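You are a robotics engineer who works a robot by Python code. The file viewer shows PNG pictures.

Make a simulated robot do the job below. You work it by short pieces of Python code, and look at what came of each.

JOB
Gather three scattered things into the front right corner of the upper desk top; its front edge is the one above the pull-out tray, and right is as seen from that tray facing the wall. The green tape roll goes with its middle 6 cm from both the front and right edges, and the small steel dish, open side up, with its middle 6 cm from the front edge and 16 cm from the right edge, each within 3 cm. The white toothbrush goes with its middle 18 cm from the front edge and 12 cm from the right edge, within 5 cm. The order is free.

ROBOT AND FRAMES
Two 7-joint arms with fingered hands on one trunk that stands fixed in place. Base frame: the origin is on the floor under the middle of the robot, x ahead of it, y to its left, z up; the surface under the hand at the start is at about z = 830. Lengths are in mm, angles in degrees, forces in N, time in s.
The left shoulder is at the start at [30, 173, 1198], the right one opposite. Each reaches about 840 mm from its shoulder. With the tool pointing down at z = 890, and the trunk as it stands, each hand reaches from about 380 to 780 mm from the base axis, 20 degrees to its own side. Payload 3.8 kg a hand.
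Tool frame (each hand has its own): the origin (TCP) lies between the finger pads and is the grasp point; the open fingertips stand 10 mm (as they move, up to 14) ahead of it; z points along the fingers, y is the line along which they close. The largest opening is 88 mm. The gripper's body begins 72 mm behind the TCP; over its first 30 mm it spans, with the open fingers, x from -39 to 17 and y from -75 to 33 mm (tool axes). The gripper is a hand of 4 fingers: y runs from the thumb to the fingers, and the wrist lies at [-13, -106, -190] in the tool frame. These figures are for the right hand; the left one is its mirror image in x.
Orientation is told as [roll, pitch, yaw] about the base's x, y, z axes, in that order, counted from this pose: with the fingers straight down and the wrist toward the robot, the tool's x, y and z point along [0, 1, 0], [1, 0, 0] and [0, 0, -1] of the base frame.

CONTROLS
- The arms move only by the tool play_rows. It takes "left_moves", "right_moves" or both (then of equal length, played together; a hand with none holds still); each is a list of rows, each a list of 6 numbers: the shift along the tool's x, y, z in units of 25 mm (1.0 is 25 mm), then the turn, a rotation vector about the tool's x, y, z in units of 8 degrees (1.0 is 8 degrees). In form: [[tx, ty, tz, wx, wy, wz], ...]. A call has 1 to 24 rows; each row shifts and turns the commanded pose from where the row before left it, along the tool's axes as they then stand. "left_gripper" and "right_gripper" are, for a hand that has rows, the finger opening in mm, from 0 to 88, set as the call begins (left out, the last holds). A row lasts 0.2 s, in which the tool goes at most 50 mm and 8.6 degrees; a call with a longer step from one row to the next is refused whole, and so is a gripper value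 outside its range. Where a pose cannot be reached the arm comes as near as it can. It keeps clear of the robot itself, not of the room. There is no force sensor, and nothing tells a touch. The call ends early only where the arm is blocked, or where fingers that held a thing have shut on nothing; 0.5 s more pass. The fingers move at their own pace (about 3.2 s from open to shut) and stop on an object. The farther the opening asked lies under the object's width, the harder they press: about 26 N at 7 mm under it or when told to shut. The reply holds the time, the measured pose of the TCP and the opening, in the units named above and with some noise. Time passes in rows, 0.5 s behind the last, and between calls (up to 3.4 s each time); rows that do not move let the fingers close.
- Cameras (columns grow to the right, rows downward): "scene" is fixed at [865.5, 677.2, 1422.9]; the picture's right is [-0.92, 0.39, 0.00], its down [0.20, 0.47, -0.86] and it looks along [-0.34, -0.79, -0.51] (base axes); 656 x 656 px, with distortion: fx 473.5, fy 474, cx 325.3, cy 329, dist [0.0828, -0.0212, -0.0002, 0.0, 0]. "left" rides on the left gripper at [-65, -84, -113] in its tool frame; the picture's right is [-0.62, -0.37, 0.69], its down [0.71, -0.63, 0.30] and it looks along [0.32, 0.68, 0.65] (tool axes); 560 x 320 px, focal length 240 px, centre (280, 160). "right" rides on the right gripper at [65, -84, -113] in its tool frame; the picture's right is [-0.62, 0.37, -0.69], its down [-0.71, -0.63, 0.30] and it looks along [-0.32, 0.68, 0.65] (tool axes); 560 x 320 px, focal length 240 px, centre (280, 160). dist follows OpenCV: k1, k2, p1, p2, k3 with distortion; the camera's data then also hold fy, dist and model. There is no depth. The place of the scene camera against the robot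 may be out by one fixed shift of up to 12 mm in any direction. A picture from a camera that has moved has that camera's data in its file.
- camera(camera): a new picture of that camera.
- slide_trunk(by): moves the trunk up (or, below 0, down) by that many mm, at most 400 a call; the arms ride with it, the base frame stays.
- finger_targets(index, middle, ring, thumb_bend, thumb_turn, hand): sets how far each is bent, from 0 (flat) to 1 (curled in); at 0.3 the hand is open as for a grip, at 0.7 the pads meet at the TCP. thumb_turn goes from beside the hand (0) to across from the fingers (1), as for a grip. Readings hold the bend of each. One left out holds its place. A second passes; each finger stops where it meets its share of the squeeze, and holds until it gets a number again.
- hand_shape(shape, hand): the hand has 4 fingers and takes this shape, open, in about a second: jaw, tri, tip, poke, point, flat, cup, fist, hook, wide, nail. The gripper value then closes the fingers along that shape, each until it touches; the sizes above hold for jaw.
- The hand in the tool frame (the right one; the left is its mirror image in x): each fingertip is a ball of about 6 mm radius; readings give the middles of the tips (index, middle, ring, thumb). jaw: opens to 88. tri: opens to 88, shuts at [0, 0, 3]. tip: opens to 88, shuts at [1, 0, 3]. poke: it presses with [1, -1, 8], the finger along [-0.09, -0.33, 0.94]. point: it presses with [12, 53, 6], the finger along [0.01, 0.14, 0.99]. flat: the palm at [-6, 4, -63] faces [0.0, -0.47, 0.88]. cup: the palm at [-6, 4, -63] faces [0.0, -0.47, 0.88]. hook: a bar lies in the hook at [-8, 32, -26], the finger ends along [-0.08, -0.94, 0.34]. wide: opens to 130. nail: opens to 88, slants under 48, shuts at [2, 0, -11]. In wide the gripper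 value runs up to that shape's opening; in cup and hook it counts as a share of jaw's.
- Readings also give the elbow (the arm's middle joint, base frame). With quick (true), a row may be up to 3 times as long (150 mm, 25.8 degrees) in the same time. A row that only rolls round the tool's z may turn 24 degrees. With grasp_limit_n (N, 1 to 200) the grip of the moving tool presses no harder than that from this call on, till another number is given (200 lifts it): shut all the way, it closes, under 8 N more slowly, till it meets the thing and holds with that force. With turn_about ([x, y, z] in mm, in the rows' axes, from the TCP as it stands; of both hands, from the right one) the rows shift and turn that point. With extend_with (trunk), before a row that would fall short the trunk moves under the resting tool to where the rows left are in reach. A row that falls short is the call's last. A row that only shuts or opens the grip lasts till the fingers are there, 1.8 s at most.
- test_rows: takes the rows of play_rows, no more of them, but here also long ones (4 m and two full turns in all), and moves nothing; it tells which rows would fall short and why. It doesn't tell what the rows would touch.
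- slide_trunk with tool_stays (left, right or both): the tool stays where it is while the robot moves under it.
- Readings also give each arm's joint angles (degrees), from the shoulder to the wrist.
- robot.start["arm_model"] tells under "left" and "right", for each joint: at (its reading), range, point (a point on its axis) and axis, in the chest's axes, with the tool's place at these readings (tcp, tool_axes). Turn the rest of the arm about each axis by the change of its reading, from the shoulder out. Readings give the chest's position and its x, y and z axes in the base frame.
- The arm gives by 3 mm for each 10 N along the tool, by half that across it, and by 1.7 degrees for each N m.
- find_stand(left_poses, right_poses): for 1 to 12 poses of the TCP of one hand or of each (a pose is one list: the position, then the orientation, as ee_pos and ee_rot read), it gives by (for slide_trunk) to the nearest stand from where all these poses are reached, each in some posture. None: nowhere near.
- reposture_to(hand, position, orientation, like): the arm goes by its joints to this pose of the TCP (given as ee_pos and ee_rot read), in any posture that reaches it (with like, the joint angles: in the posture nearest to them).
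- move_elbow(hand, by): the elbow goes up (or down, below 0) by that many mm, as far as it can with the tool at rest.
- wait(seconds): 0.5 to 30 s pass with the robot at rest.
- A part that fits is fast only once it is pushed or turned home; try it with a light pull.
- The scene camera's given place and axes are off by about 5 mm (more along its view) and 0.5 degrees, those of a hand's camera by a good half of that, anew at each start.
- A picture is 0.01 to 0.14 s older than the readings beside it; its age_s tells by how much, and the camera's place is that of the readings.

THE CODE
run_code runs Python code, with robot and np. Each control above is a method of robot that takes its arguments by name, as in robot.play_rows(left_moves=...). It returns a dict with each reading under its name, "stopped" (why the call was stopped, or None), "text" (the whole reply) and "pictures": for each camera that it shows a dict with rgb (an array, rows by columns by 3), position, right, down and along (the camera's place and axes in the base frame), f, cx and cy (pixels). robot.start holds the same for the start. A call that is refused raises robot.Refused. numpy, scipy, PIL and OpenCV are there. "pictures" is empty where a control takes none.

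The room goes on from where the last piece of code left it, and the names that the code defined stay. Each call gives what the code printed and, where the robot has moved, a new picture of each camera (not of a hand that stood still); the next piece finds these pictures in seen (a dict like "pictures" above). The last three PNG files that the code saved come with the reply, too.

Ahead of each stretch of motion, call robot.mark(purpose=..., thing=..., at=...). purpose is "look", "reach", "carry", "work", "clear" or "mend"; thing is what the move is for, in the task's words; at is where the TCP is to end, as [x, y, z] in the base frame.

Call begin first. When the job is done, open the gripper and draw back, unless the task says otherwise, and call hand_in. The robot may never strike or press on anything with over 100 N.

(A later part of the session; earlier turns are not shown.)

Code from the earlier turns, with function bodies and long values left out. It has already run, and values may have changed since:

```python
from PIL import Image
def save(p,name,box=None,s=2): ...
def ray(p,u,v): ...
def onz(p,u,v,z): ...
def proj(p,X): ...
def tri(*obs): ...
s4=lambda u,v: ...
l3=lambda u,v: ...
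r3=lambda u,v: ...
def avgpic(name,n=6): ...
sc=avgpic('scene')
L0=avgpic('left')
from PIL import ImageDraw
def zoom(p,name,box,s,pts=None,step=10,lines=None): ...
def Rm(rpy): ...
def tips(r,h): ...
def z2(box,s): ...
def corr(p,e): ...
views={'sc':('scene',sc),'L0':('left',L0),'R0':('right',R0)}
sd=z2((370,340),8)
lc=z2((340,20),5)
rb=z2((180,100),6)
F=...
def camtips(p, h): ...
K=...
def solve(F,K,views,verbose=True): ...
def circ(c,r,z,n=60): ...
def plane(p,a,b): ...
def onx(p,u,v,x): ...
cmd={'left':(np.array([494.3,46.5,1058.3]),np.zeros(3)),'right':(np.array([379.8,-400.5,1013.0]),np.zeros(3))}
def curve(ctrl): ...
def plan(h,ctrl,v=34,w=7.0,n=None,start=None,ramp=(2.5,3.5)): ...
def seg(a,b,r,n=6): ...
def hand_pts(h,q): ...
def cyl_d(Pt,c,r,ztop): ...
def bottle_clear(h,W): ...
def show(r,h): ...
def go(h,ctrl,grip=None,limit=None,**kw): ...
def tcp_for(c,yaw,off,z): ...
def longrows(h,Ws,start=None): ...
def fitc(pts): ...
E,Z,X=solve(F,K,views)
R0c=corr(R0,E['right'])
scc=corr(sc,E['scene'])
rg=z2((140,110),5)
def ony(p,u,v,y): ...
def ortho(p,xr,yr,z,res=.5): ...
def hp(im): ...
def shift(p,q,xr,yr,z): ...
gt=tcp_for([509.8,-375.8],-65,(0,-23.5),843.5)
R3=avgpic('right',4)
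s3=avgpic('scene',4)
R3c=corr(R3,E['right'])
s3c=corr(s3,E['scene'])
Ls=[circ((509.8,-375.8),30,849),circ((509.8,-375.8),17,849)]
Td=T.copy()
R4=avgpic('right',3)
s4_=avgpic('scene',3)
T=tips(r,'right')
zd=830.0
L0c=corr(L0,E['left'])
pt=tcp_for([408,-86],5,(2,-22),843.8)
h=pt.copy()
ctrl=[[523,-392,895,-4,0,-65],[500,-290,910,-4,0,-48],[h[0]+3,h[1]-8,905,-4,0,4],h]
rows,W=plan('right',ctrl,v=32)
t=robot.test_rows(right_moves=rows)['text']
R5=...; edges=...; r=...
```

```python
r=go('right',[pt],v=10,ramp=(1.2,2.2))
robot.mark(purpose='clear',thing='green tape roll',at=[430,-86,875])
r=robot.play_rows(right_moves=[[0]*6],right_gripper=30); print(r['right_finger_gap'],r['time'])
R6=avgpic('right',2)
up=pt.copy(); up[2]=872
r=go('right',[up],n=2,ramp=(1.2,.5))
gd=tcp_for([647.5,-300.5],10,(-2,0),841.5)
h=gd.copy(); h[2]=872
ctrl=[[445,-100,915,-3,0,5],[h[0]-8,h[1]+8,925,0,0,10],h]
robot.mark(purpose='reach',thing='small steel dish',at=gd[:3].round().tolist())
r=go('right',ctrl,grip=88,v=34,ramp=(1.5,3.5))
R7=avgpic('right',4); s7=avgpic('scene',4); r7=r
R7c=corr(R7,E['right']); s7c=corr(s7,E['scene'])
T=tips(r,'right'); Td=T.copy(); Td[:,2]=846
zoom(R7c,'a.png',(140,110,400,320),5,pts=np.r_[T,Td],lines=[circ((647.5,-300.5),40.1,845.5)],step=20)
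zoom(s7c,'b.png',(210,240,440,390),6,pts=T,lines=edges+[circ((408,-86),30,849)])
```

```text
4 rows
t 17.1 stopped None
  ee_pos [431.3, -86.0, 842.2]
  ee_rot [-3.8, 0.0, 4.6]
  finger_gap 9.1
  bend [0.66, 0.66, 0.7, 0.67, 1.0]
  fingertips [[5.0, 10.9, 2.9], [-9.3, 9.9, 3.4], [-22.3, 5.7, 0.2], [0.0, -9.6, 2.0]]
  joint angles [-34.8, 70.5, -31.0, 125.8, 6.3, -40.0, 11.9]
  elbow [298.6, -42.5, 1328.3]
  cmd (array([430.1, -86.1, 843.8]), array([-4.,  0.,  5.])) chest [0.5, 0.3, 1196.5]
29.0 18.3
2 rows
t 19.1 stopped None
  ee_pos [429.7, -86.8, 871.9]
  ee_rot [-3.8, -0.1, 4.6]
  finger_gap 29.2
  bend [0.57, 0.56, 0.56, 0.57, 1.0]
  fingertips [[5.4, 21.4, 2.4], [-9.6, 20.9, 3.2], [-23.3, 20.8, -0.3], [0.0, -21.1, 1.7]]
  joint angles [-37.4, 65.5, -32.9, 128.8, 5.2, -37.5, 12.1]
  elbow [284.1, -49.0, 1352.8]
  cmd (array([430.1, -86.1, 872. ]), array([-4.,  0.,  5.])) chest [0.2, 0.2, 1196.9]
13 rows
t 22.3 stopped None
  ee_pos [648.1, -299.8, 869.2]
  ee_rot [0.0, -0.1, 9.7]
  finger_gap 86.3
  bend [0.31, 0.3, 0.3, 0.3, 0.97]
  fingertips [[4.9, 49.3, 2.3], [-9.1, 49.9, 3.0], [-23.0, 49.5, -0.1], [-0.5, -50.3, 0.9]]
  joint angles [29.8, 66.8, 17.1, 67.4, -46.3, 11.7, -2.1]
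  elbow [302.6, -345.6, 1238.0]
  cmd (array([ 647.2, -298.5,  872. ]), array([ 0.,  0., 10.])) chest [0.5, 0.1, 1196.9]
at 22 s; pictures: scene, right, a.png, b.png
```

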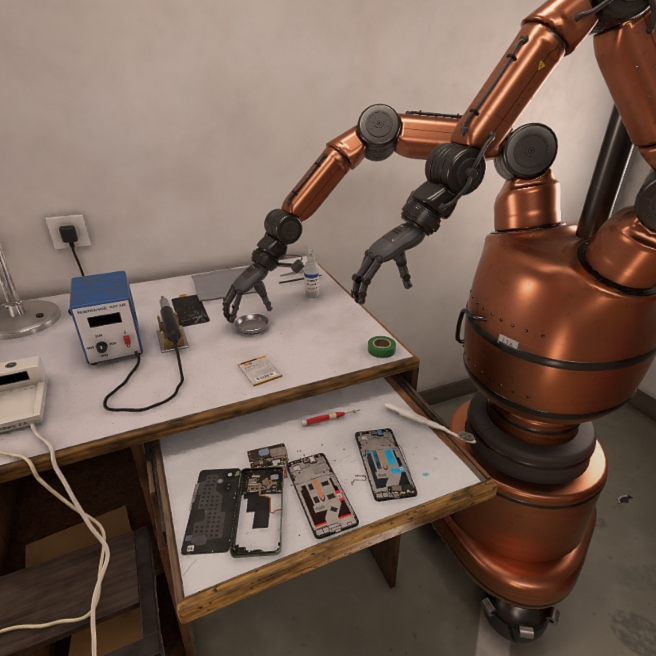

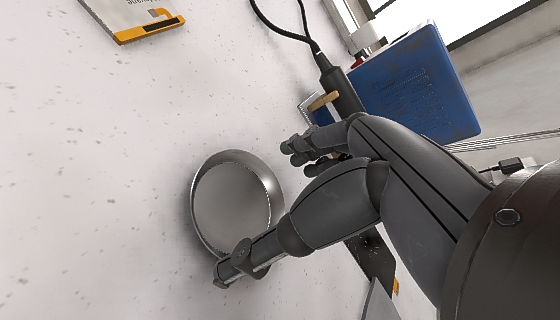

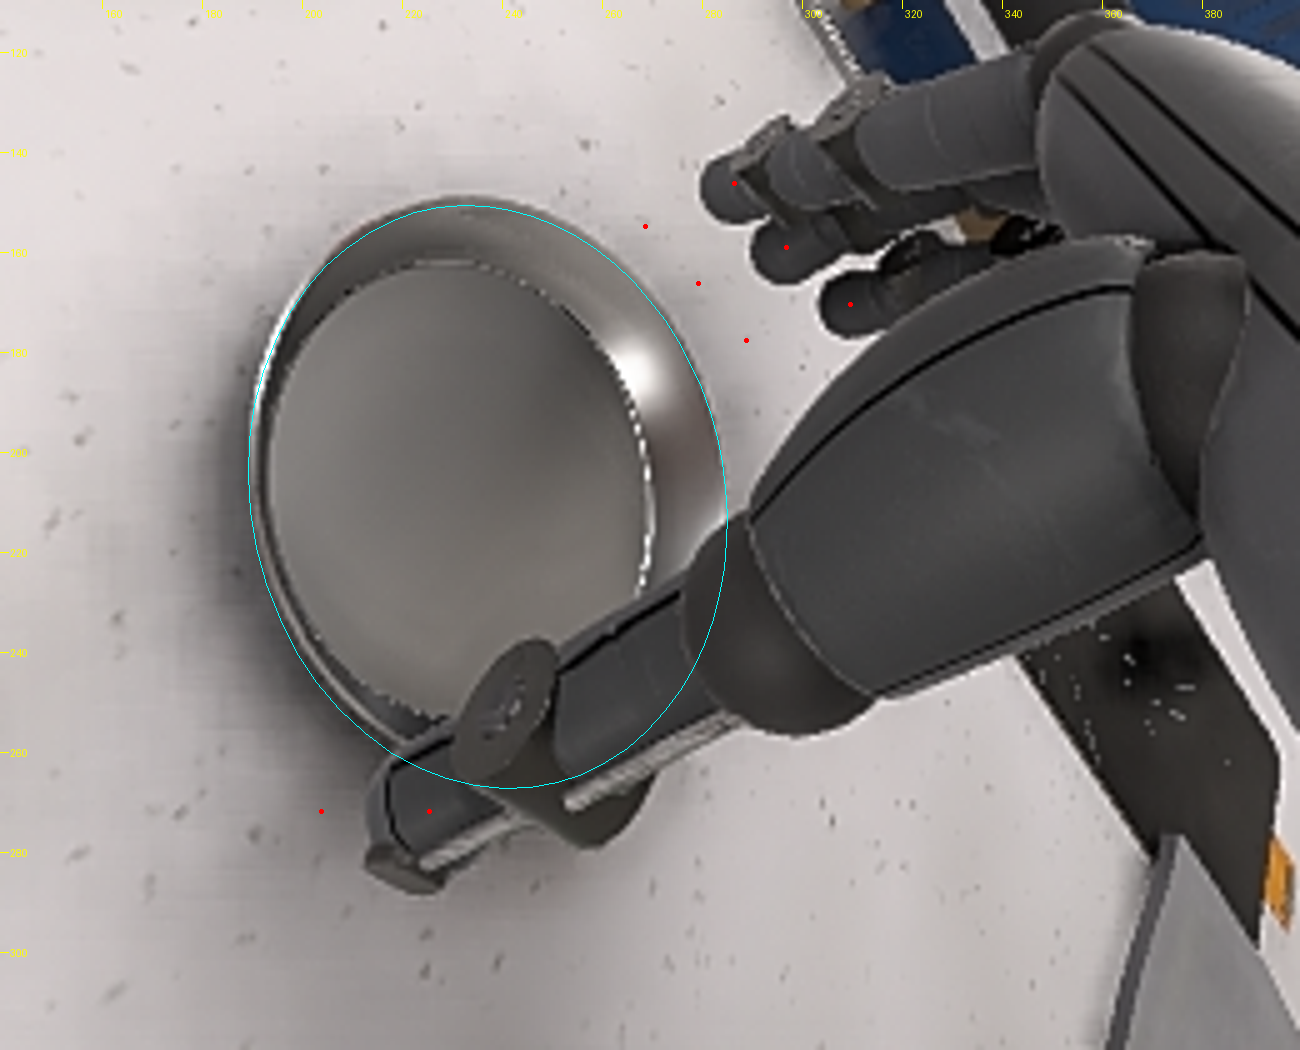

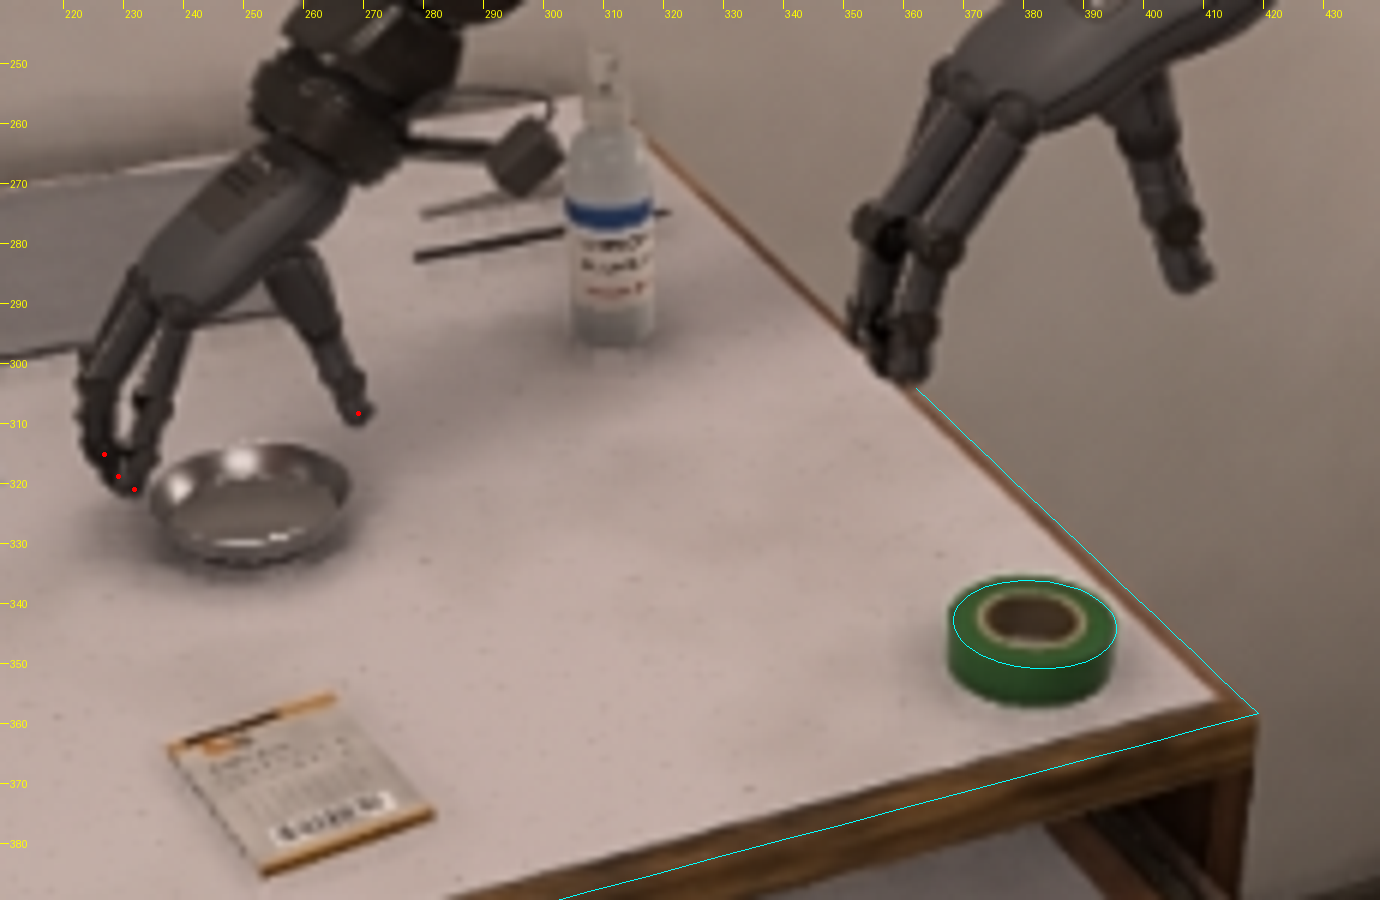

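```python
rim=[(465,195),(560,220),(640,282),(700,375),(726,480),(380,220),(300,290),(258,380),(249,470),(268,590),(315,680),(380,742)]
for z in(844,845.5,847):
    c,rr=fitc(np.array([onz(R7c,*rg(*p),z) for p in rim])); print(z,c,rr,Rm(r7['right_ee_rot']).T@(np.r_[c,z]-r7['right_ee_pos']))
c,rr=fitc(np.array([onz(R7c,*rg(*p),845) for p in rim]))
rel=c-np.array(r7['right_ee_pos'][:2])
gd=tcp_for(cmd['right'][0][:2]+rel,10,(-1.5,0.5),842.5); print(gd)
r=go('right',[gd],v=11,ramp=(1.2,2.2))
R8=avgpic('right',3); s8=avgpic('scene',3)
R8c=corr(R8,E['right']); s8c=corr(s8,E['scene']); T=tips(r,'right')
zoom(R8c,'a.png',(140,110,400,320),5,pts=T,lines=[circ(c,rr,845)],step=20)
zoom(s8c,'b.png',(210,270,310,360),10,pts=T,lines=[circ(c,rr,845)])
```

```text
844 [ 649.2 -300.5] 40.92279458636119 [-0.8  0.9 25.2]
845.5 [ 648.2 -300. ] 40.477660213652975 [-0.2 -0.  23.7]
847 [ 647.1 -299.4] 40.032525840945226 [ 0.5 -1.  22.2]
[ 646.8 -297.5  842.5    0.     0.    10. ]
5 rows
t 23.8 stopped None
  ee_pos [646.4, -297.8, 842.8]
  ee_rot [0.0, -0.1, 9.7]
  finger_gap 86.3
  bend [0.31, 0.3, 0.3, 0.3, 0.97]
  fingertips [[4.9, 49.3, 2.3], [-9.1, 49.9, 3.0], [-23.0, 49.5, -0.1], [-0.5, -50.3, 0.9]]
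  joint angles [29.9, 70.6, 16.3, 64.9, -46.5, 10.1, -2.6]
  elbow [308.0, -339.4, 1214.2]
  cmd (array([ 646.8, -297.5,  842.5]), array([ 0.,  0., 10.])) chest [0.5, 0.2, 1196.9]
at 24 s; pictures: scene, right, a.png, b.png
```

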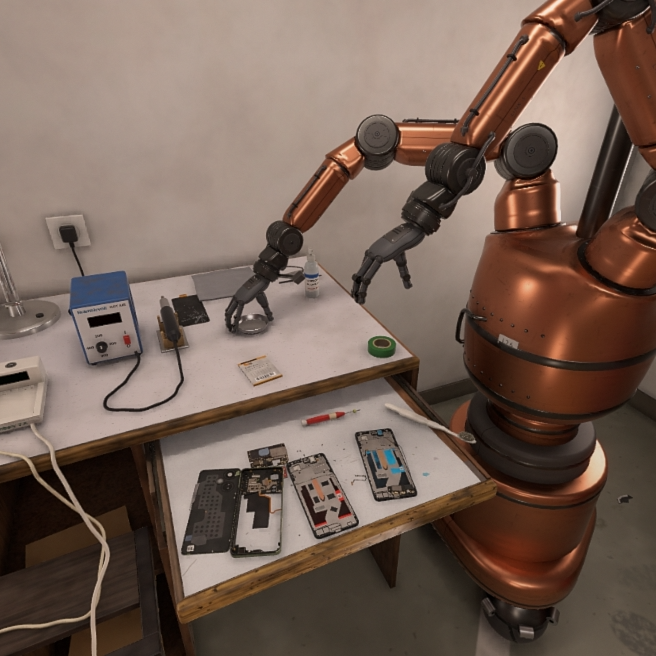

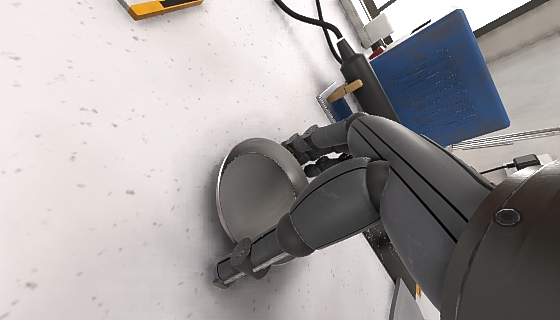

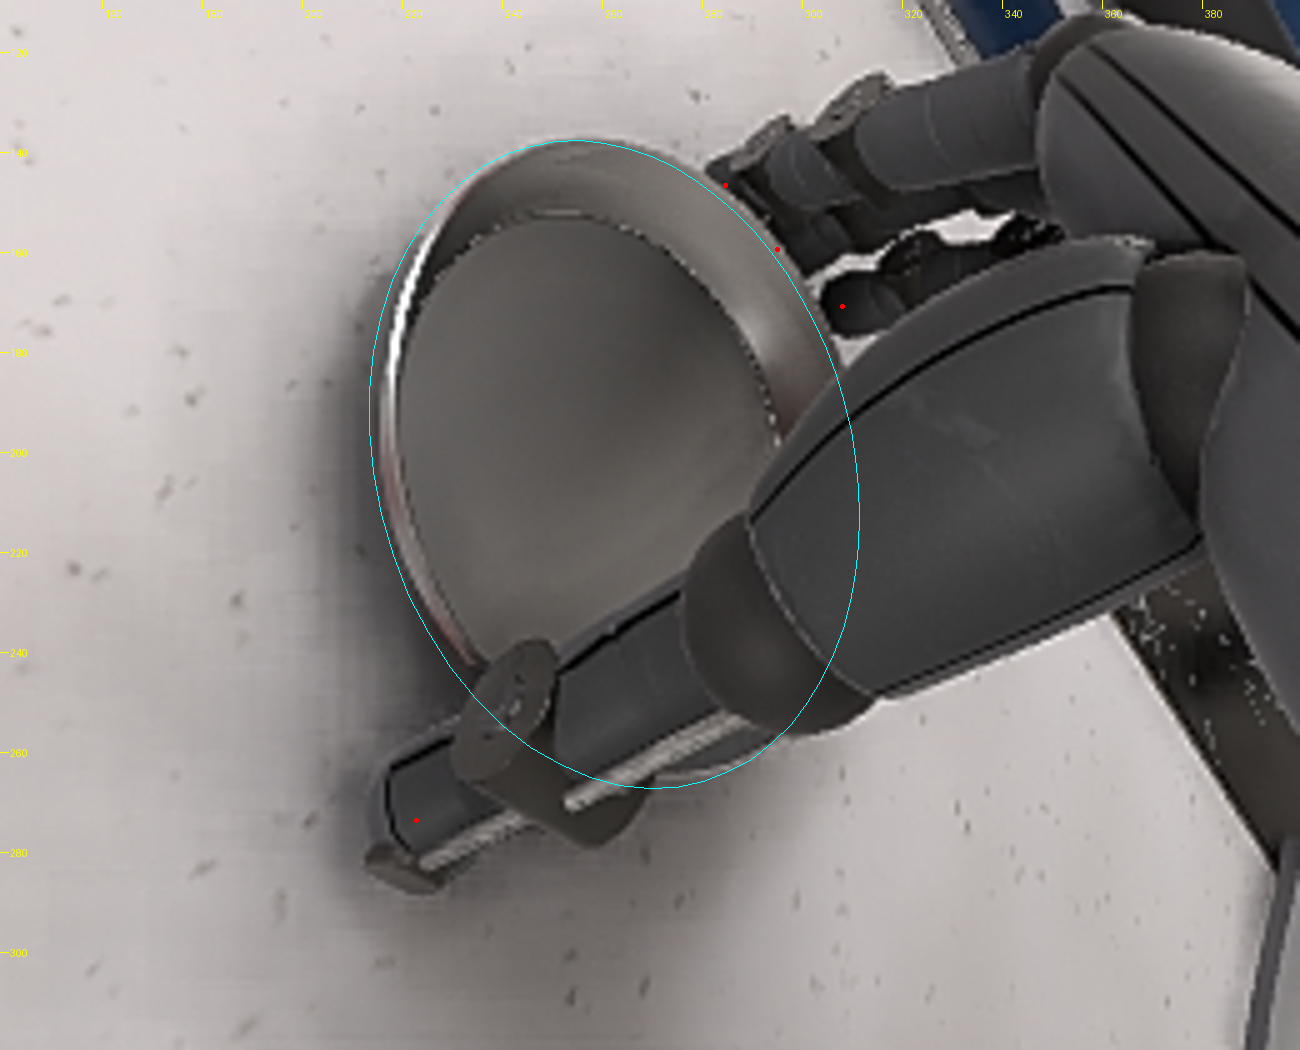

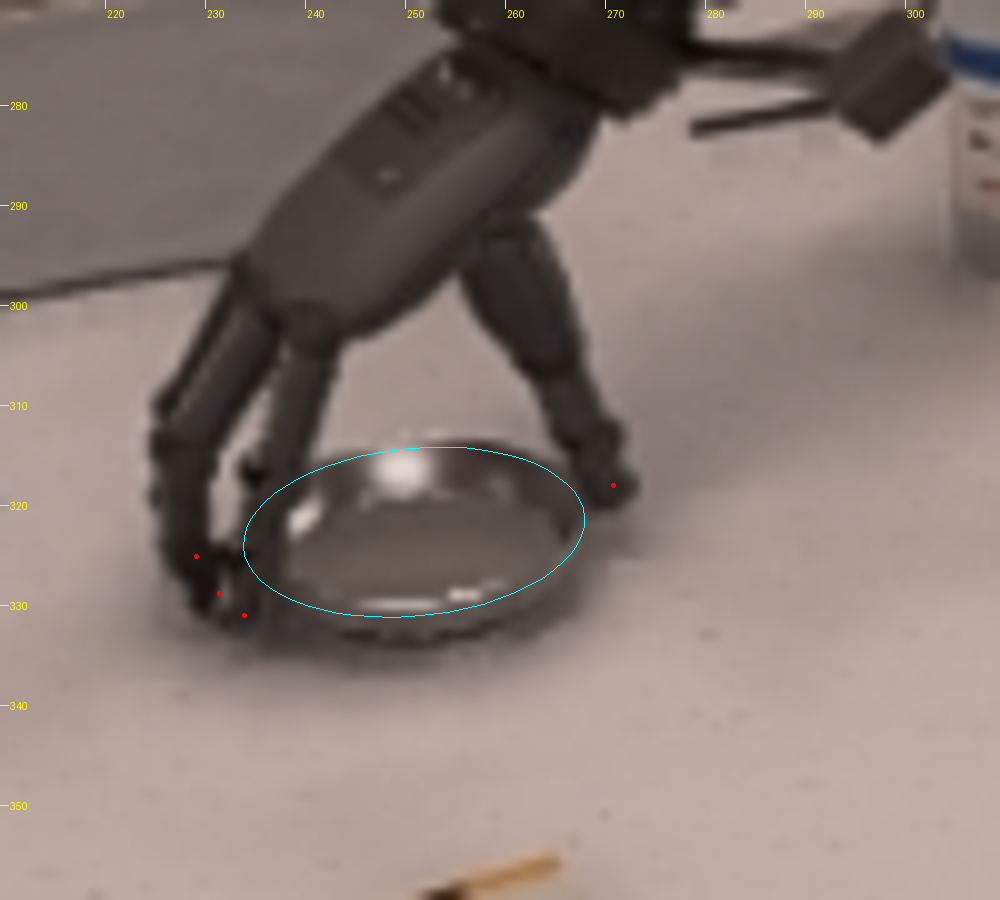

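```python
r=robot.play_rows(right_moves=[[0]*6],right_gripper=70,grasp_limit_n=8); show(r,'right')
R9=avgpic('right',3); s9=avgpic('scene',3)
R9c=corr(R9,E['right']); s9c=corr(s9,E['scene']); T=tips(r,'right')
zoom(R9c,'a.png',(140,110,400,320),5,pts=T,lines=[circ(c,rr,845)],step=20)
zoom(s9c,'b.png',(210,270,310,360),10,pts=T,lines=[circ(c,rr,845)])
```

```text
t 24.9 stopped None
  ee_pos [647.7, -298.5, 843.2]
  ee_rot [0.0, -0.1, 9.7]
  finger_gap 71.7
  bend [0.37, 0.38, 0.41, 0.37, 0.98]
  fingertips [[5.1, 43.1, 3.5], [-8.6, 41.3, 3.1], [-23.1, 37.8, 0.2], [-1.1, -41.7, 2.7]]
  joint angles [30.0, 70.7, 16.4, 64.7, -46.5, 10.2, -2.7]
  elbow [307.7, -340.5, 1214.9]
  cmd (array([ 646.8, -297.5,  842.5]), array([ 0.,  0., 10.])) chest [0.6, 0.1, 1196.9]
at 25 s; pictures: scene, right, a.png, b.png
```

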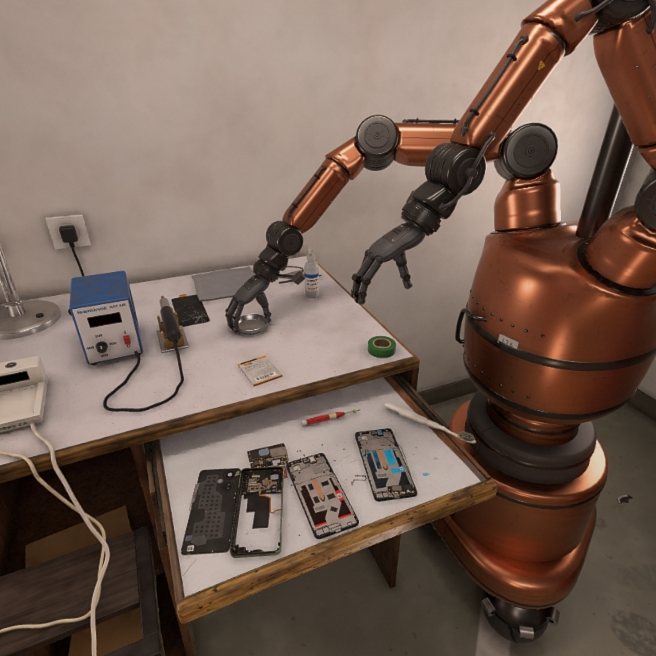

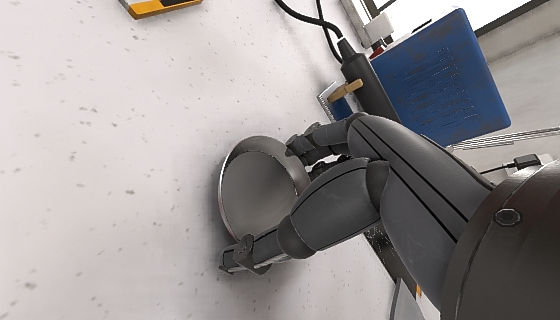

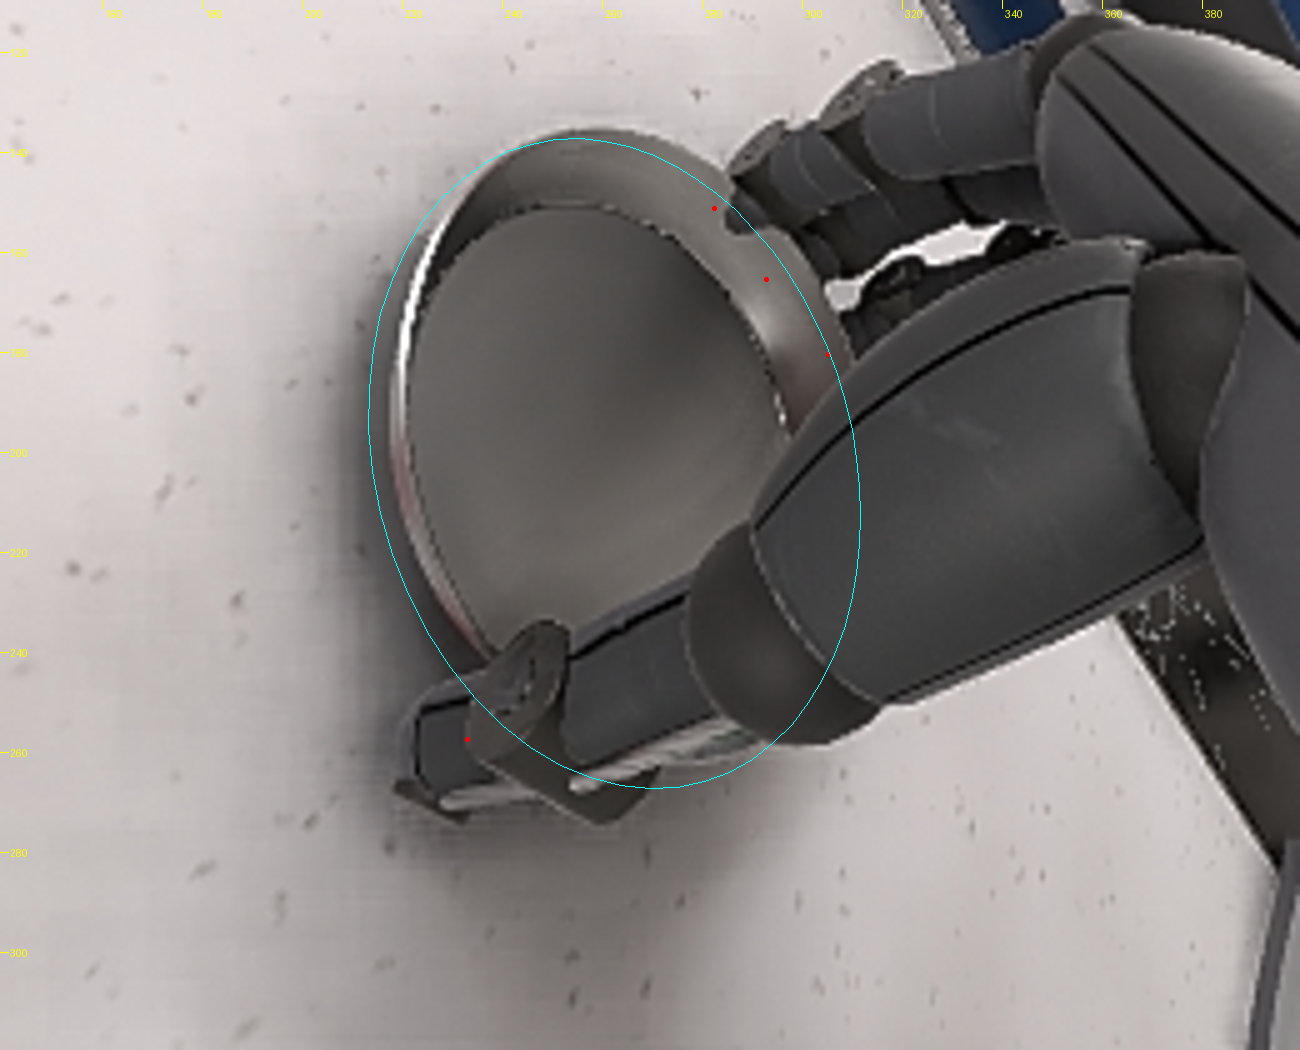

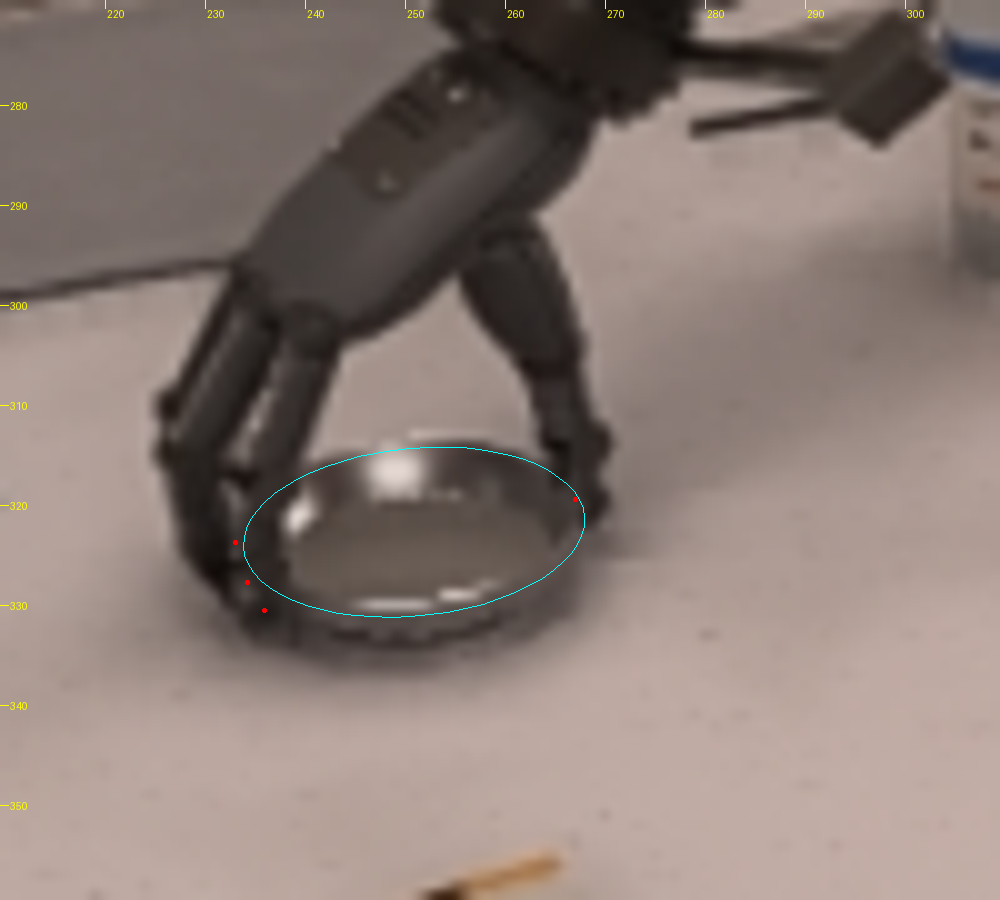

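```python
pd_=tcp_for([508,-86],30,(-1.5,2),842.5)
h=pd_.copy(); h[2]=858
ctrl=[[646,-296,880,0,0,10],[h[0]+3,h[1]-5,886,0,0,30],h]
rows,W=plan('right',ctrl,v=26,ramp=(3.5,3.5)); print(W)
t=robot.test_rows(right_moves=rows)['text']; print(t)
if t.startswith('every'):
    robot.mark(purpose='carry',thing='small steel dish',at=pd_[:3].round().tolist())
    r=go('right',ctrl,v=26,ramp=(3.5,3.5),grip=66)
    R10=avgpic('right',3); s10=avgpic('scene',3)
    zoom(corr(R10,E['right']),'a.png',(0,0,560,320),3,lines=edges+[circ((508,-86),40,861)],step=20)
    zoom(corr(s10,E['scene']),'b.png',(290,270,440,400),8,lines=edges+[circ((508,-86),40,861)])
```

```text
[[ 646.6 -297.1  845.9    0.     0.    10. ]
 [ 644.2 -293.5  855.1    0.     0.    10.3]
 [ 636.8 -282.4  865.6    0.     0.    11.4]
 [ 624.3 -263.7  873.8    0.     0.    13.2]
 [ 611.3 -244.2  878.4    0.     0.    15.1]
 [ 598.  -224.4  881.1    0.     0.    17. ]
 [ 584.7 -204.5  882.6    0.     0.    18.9]
 [ 571.4 -184.6  883.2    0.     0.    20.8]
 [ 558.1 -164.7  883.2    0.     0.    22.8]
 [ 544.8 -144.8  882.3    0.     0.    24.7]
 [ 531.5 -125.   880.2    0.     0.    26.6]
 [ 518.5 -105.5  875.5    0.     0.    28.4]
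 [ 509.9  -92.4  868.7    0.     0.    29.5]
 [ 506.1  -86.6  861.2    0.     0.    30. ]
 [ 505.5  -85.7  858.     0.     0.    30. ]]
every row is in reach
right fingertips at the last pose, as now bent (base frame): [[541.0, -60.0, 855.0], [546.0, -73.0, 855.0], [550.0, -87.0, 858.0], [469.0, -107.0, 855.0]]
15 rows
t 28.3 stopped None
  ee_pos [506.7, -84.4, 856.7]
  ee_rot [-0.1, 0.2, 29.7]
  finger_gap 72.4
  bend [0.38, 0.38, 0.41, 0.35, 0.98]
  fingertips [[5.0, 41.7, 3.1], [-8.6, 41.3, 3.1], [-23.1, 37.8, 0.2], [-0.2, -43.7, 2.9]]
  joint angles [-9.5, 61.2, -16.3, 108.5, -30.2, -23.8, 1.4]
  elbow [324.0, -178.5, 1333.3]
  cmd (array([505.5, -85.7, 858. ]), array([ 0.,  0., 30.])) chest [0.8, -0.0, 1197.8]
at 28 s; pictures: scene, right, a.png, b.png
```

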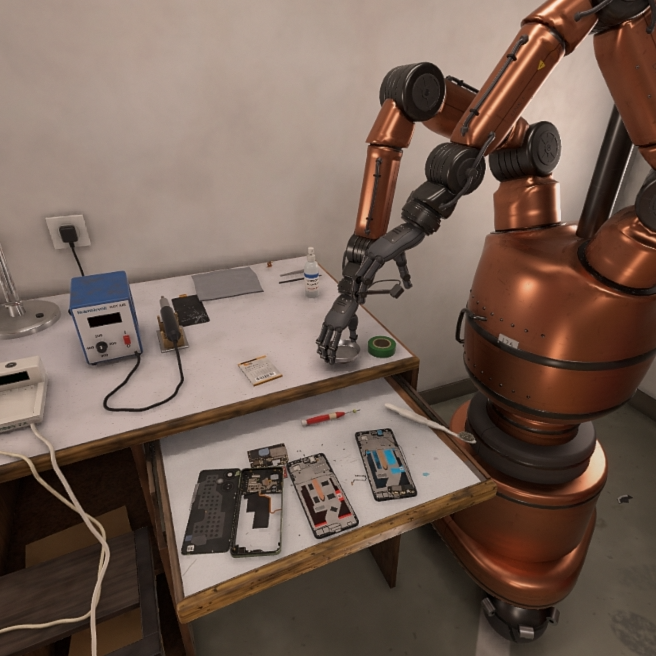

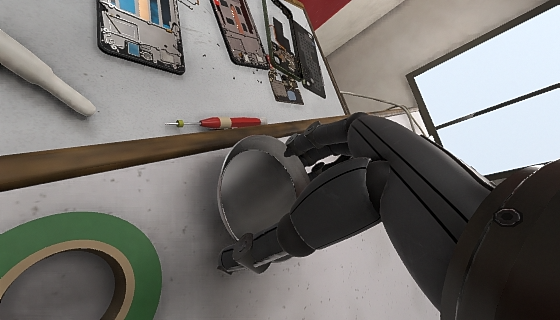

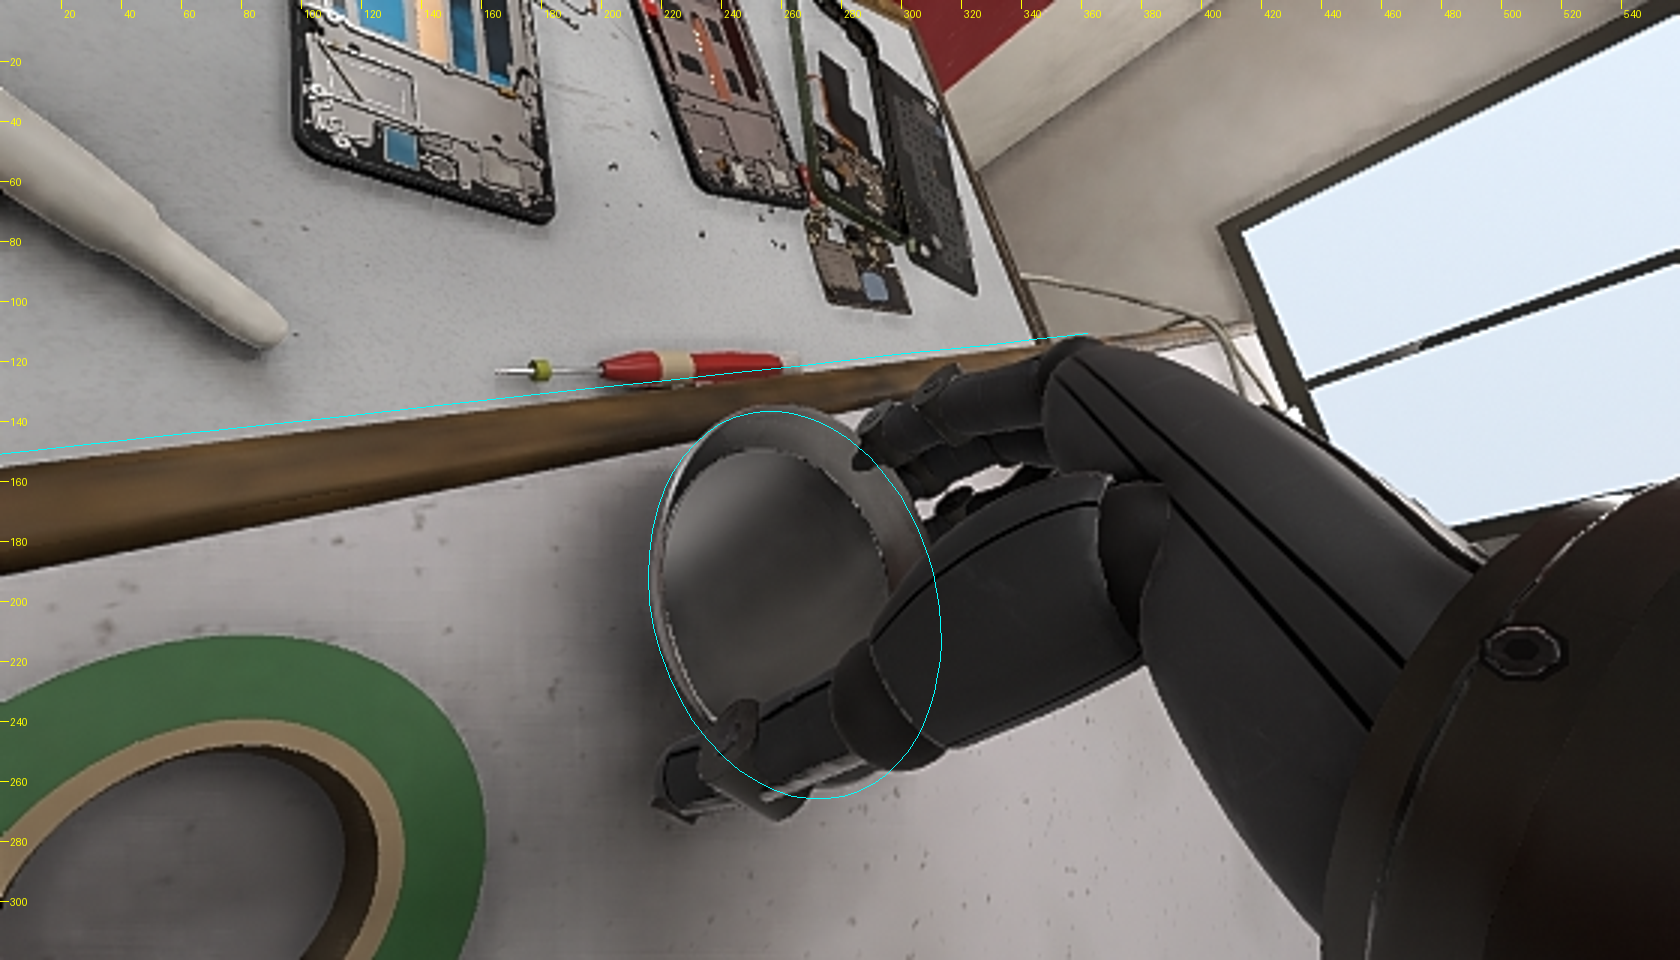

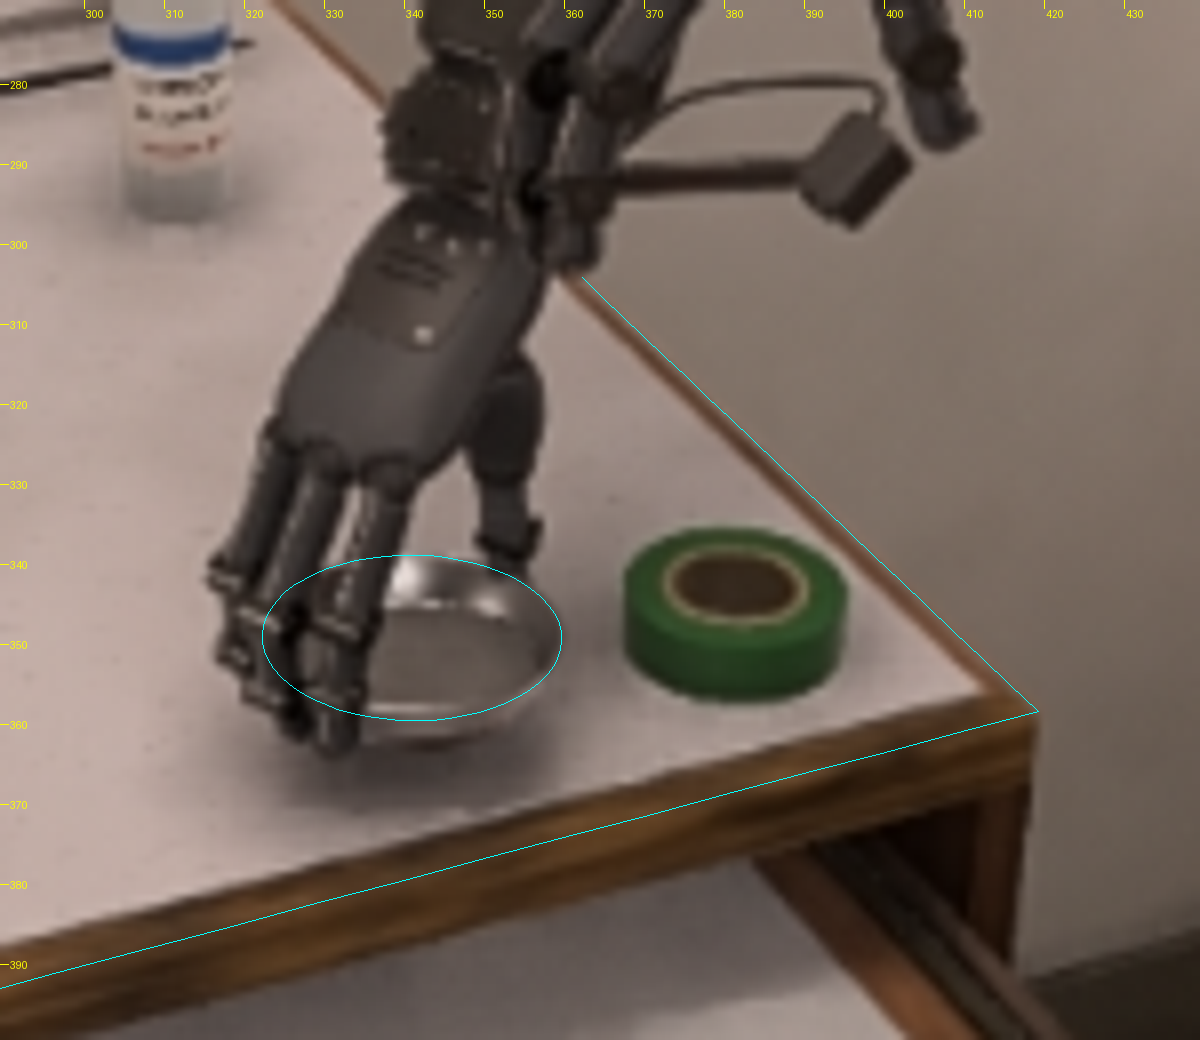

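```python
pd_[1]-=1; pd_[2]=842
r=go('right',[pd_],v=8,ramp=(1.2,2.2))
robot.mark(purpose='clear',thing='small steel dish',at=[505,-87,880])
r=robot.play_rows(right_moves=[[0]*6],right_gripper=88); show(r,'right')
R11=avgpic('right',3); s11=avgpic('scene',3)
q3=z2((0,0),3)
views['R5']=('right',R5); views['R10']=('right',R10)
for n,a,b in [('bead',(571,275),(541,370)),('bluesq',(365,80),(401,148)),('sp1',(629,80),(702,234)),('sp2',(531,49),(613,166)),('pcb',(785,88),(876,287))]:
    F[n][1].append(('R5',q3(*a))); F[n][1].append(('R10',q3(*b)))
F['sp7']=('tray',[('L0',lc(516,1237)),('R5',q3(269,178)),('R10',q3(238,208))])
F['sp8']=('tray',[('L0',lc(487,1199)),('R5',q3(299,172)),('R10',q3(278,207))])
F['wc']=('desk',[('sc',sd(345,128)),('R5',q3(257,746))])
del F['sp8']
E,Z,X=solve(F,K,views)
scc=corr(sc,E['scene']);L0c=corr(L0,E['left']);R5c=corr(R5,E['right']);R10c=corr(R10,E['right'])
def grid(im,xr,yr,res,step=20):
    im=Image.fromarray(im); d=ImageDraw.Draw(im)
    for x in range((xr[0]//step+1)*step,xr[1],step):
        d.text((2,(xr[1]-x)/res-5),str(x),fill='yellow')
        for y in range((yr[0]//step+1)*step,yr[1],step):
            u,v=(yr[1]-y)/res,(xr[1]-x)/res; d.ellipse([u-1,v-1,u+1,v+1],fill='red')
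    for y in range((yr[0]//step+1)*step,yr[1],step): d.text(((yr[1]-y)/res-8,2),str(y),fill='yellow')
    return np.array(im)
xr,yr=(325,505),(-15,195); zz=Z['tray']+8
ims=[grid(ortho(p,xr,yr,zz,.3),xr,yr,.3) for p in(scc,L0c,R5c,R10c)]
Image.fromarray(np.vstack([np.hstack(ims[:2]),np.hstack(ims[2:])])).save('a.png')
zoom(corr(R11,E['right']),'b.png',(140,110,400,320),4,step=20)
```

```text
4 rows
t 29.4 stopped None
  ee_pos [507.3, -87.4, 841.8]
  ee_rot [-0.1, 0.2, 29.7]
  finger_gap 72.4
  bend [0.37, 0.38, 0.41, 0.36, 0.98]
  fingertips [[5.0, 41.7, 3.1], [-8.6, 41.3, 3.1], [-23.1, 37.8, 0.2], [0.6, -42.8, 2.9]]
  joint angles [-8.5, 63.5, -16.4, 107.2, -30.1, -25.0, 1.0]
  elbow [330.9, -177.2, 1319.0]
  cmd (array([505.5, -86.7, 842. ]), array([ 0.,  0., 30.])) chest [0.8, -0.0, 1197.8]
t 30.5 stopped None
  ee_pos [507.1, -87.4, 841.9]
  ee_rot [-0.1, 0.2, 29.7]
  finger_gap 84.7
  bend [0.32, 0.3, 0.3, 0.27, 0.97]
  fingertips [[4.7, 48.6, 2.2], [-9.2, 50.4, 3.2], [-22.2, 51.4, 0.9], [0.0, -51.1, 0.6]]
  joint angles [-8.6, 63.5, -16.4, 107.3, -30.1, -25.0, 1.0]
  elbow [330.9, -177.2, 1319.0]
  cmd (array([505.5, -86.7, 842. ]), array([ 0.,  0., 30.])) chest [0.8, 0.1, 1197.8]
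cost 70.38476041356218 174 {'scene': [1.01, 4.46, -3.78, -0.18, -0.46, 0.39], 'left': [0.43, 1.36, 1.18, 0.03, -0.11, 0.06], 'right': [0.63, 3.04, -0.81, -0.18, 0.24, 0.22]} {'bat': np.float64(833.9310668931141), 'desk': np.float64(830.5702963421378), 'tray': np.float64(758.9008358769785)} [1.1 1.1 1.1]
at 31 s; pictures: scene, right, a.png, b.png
```

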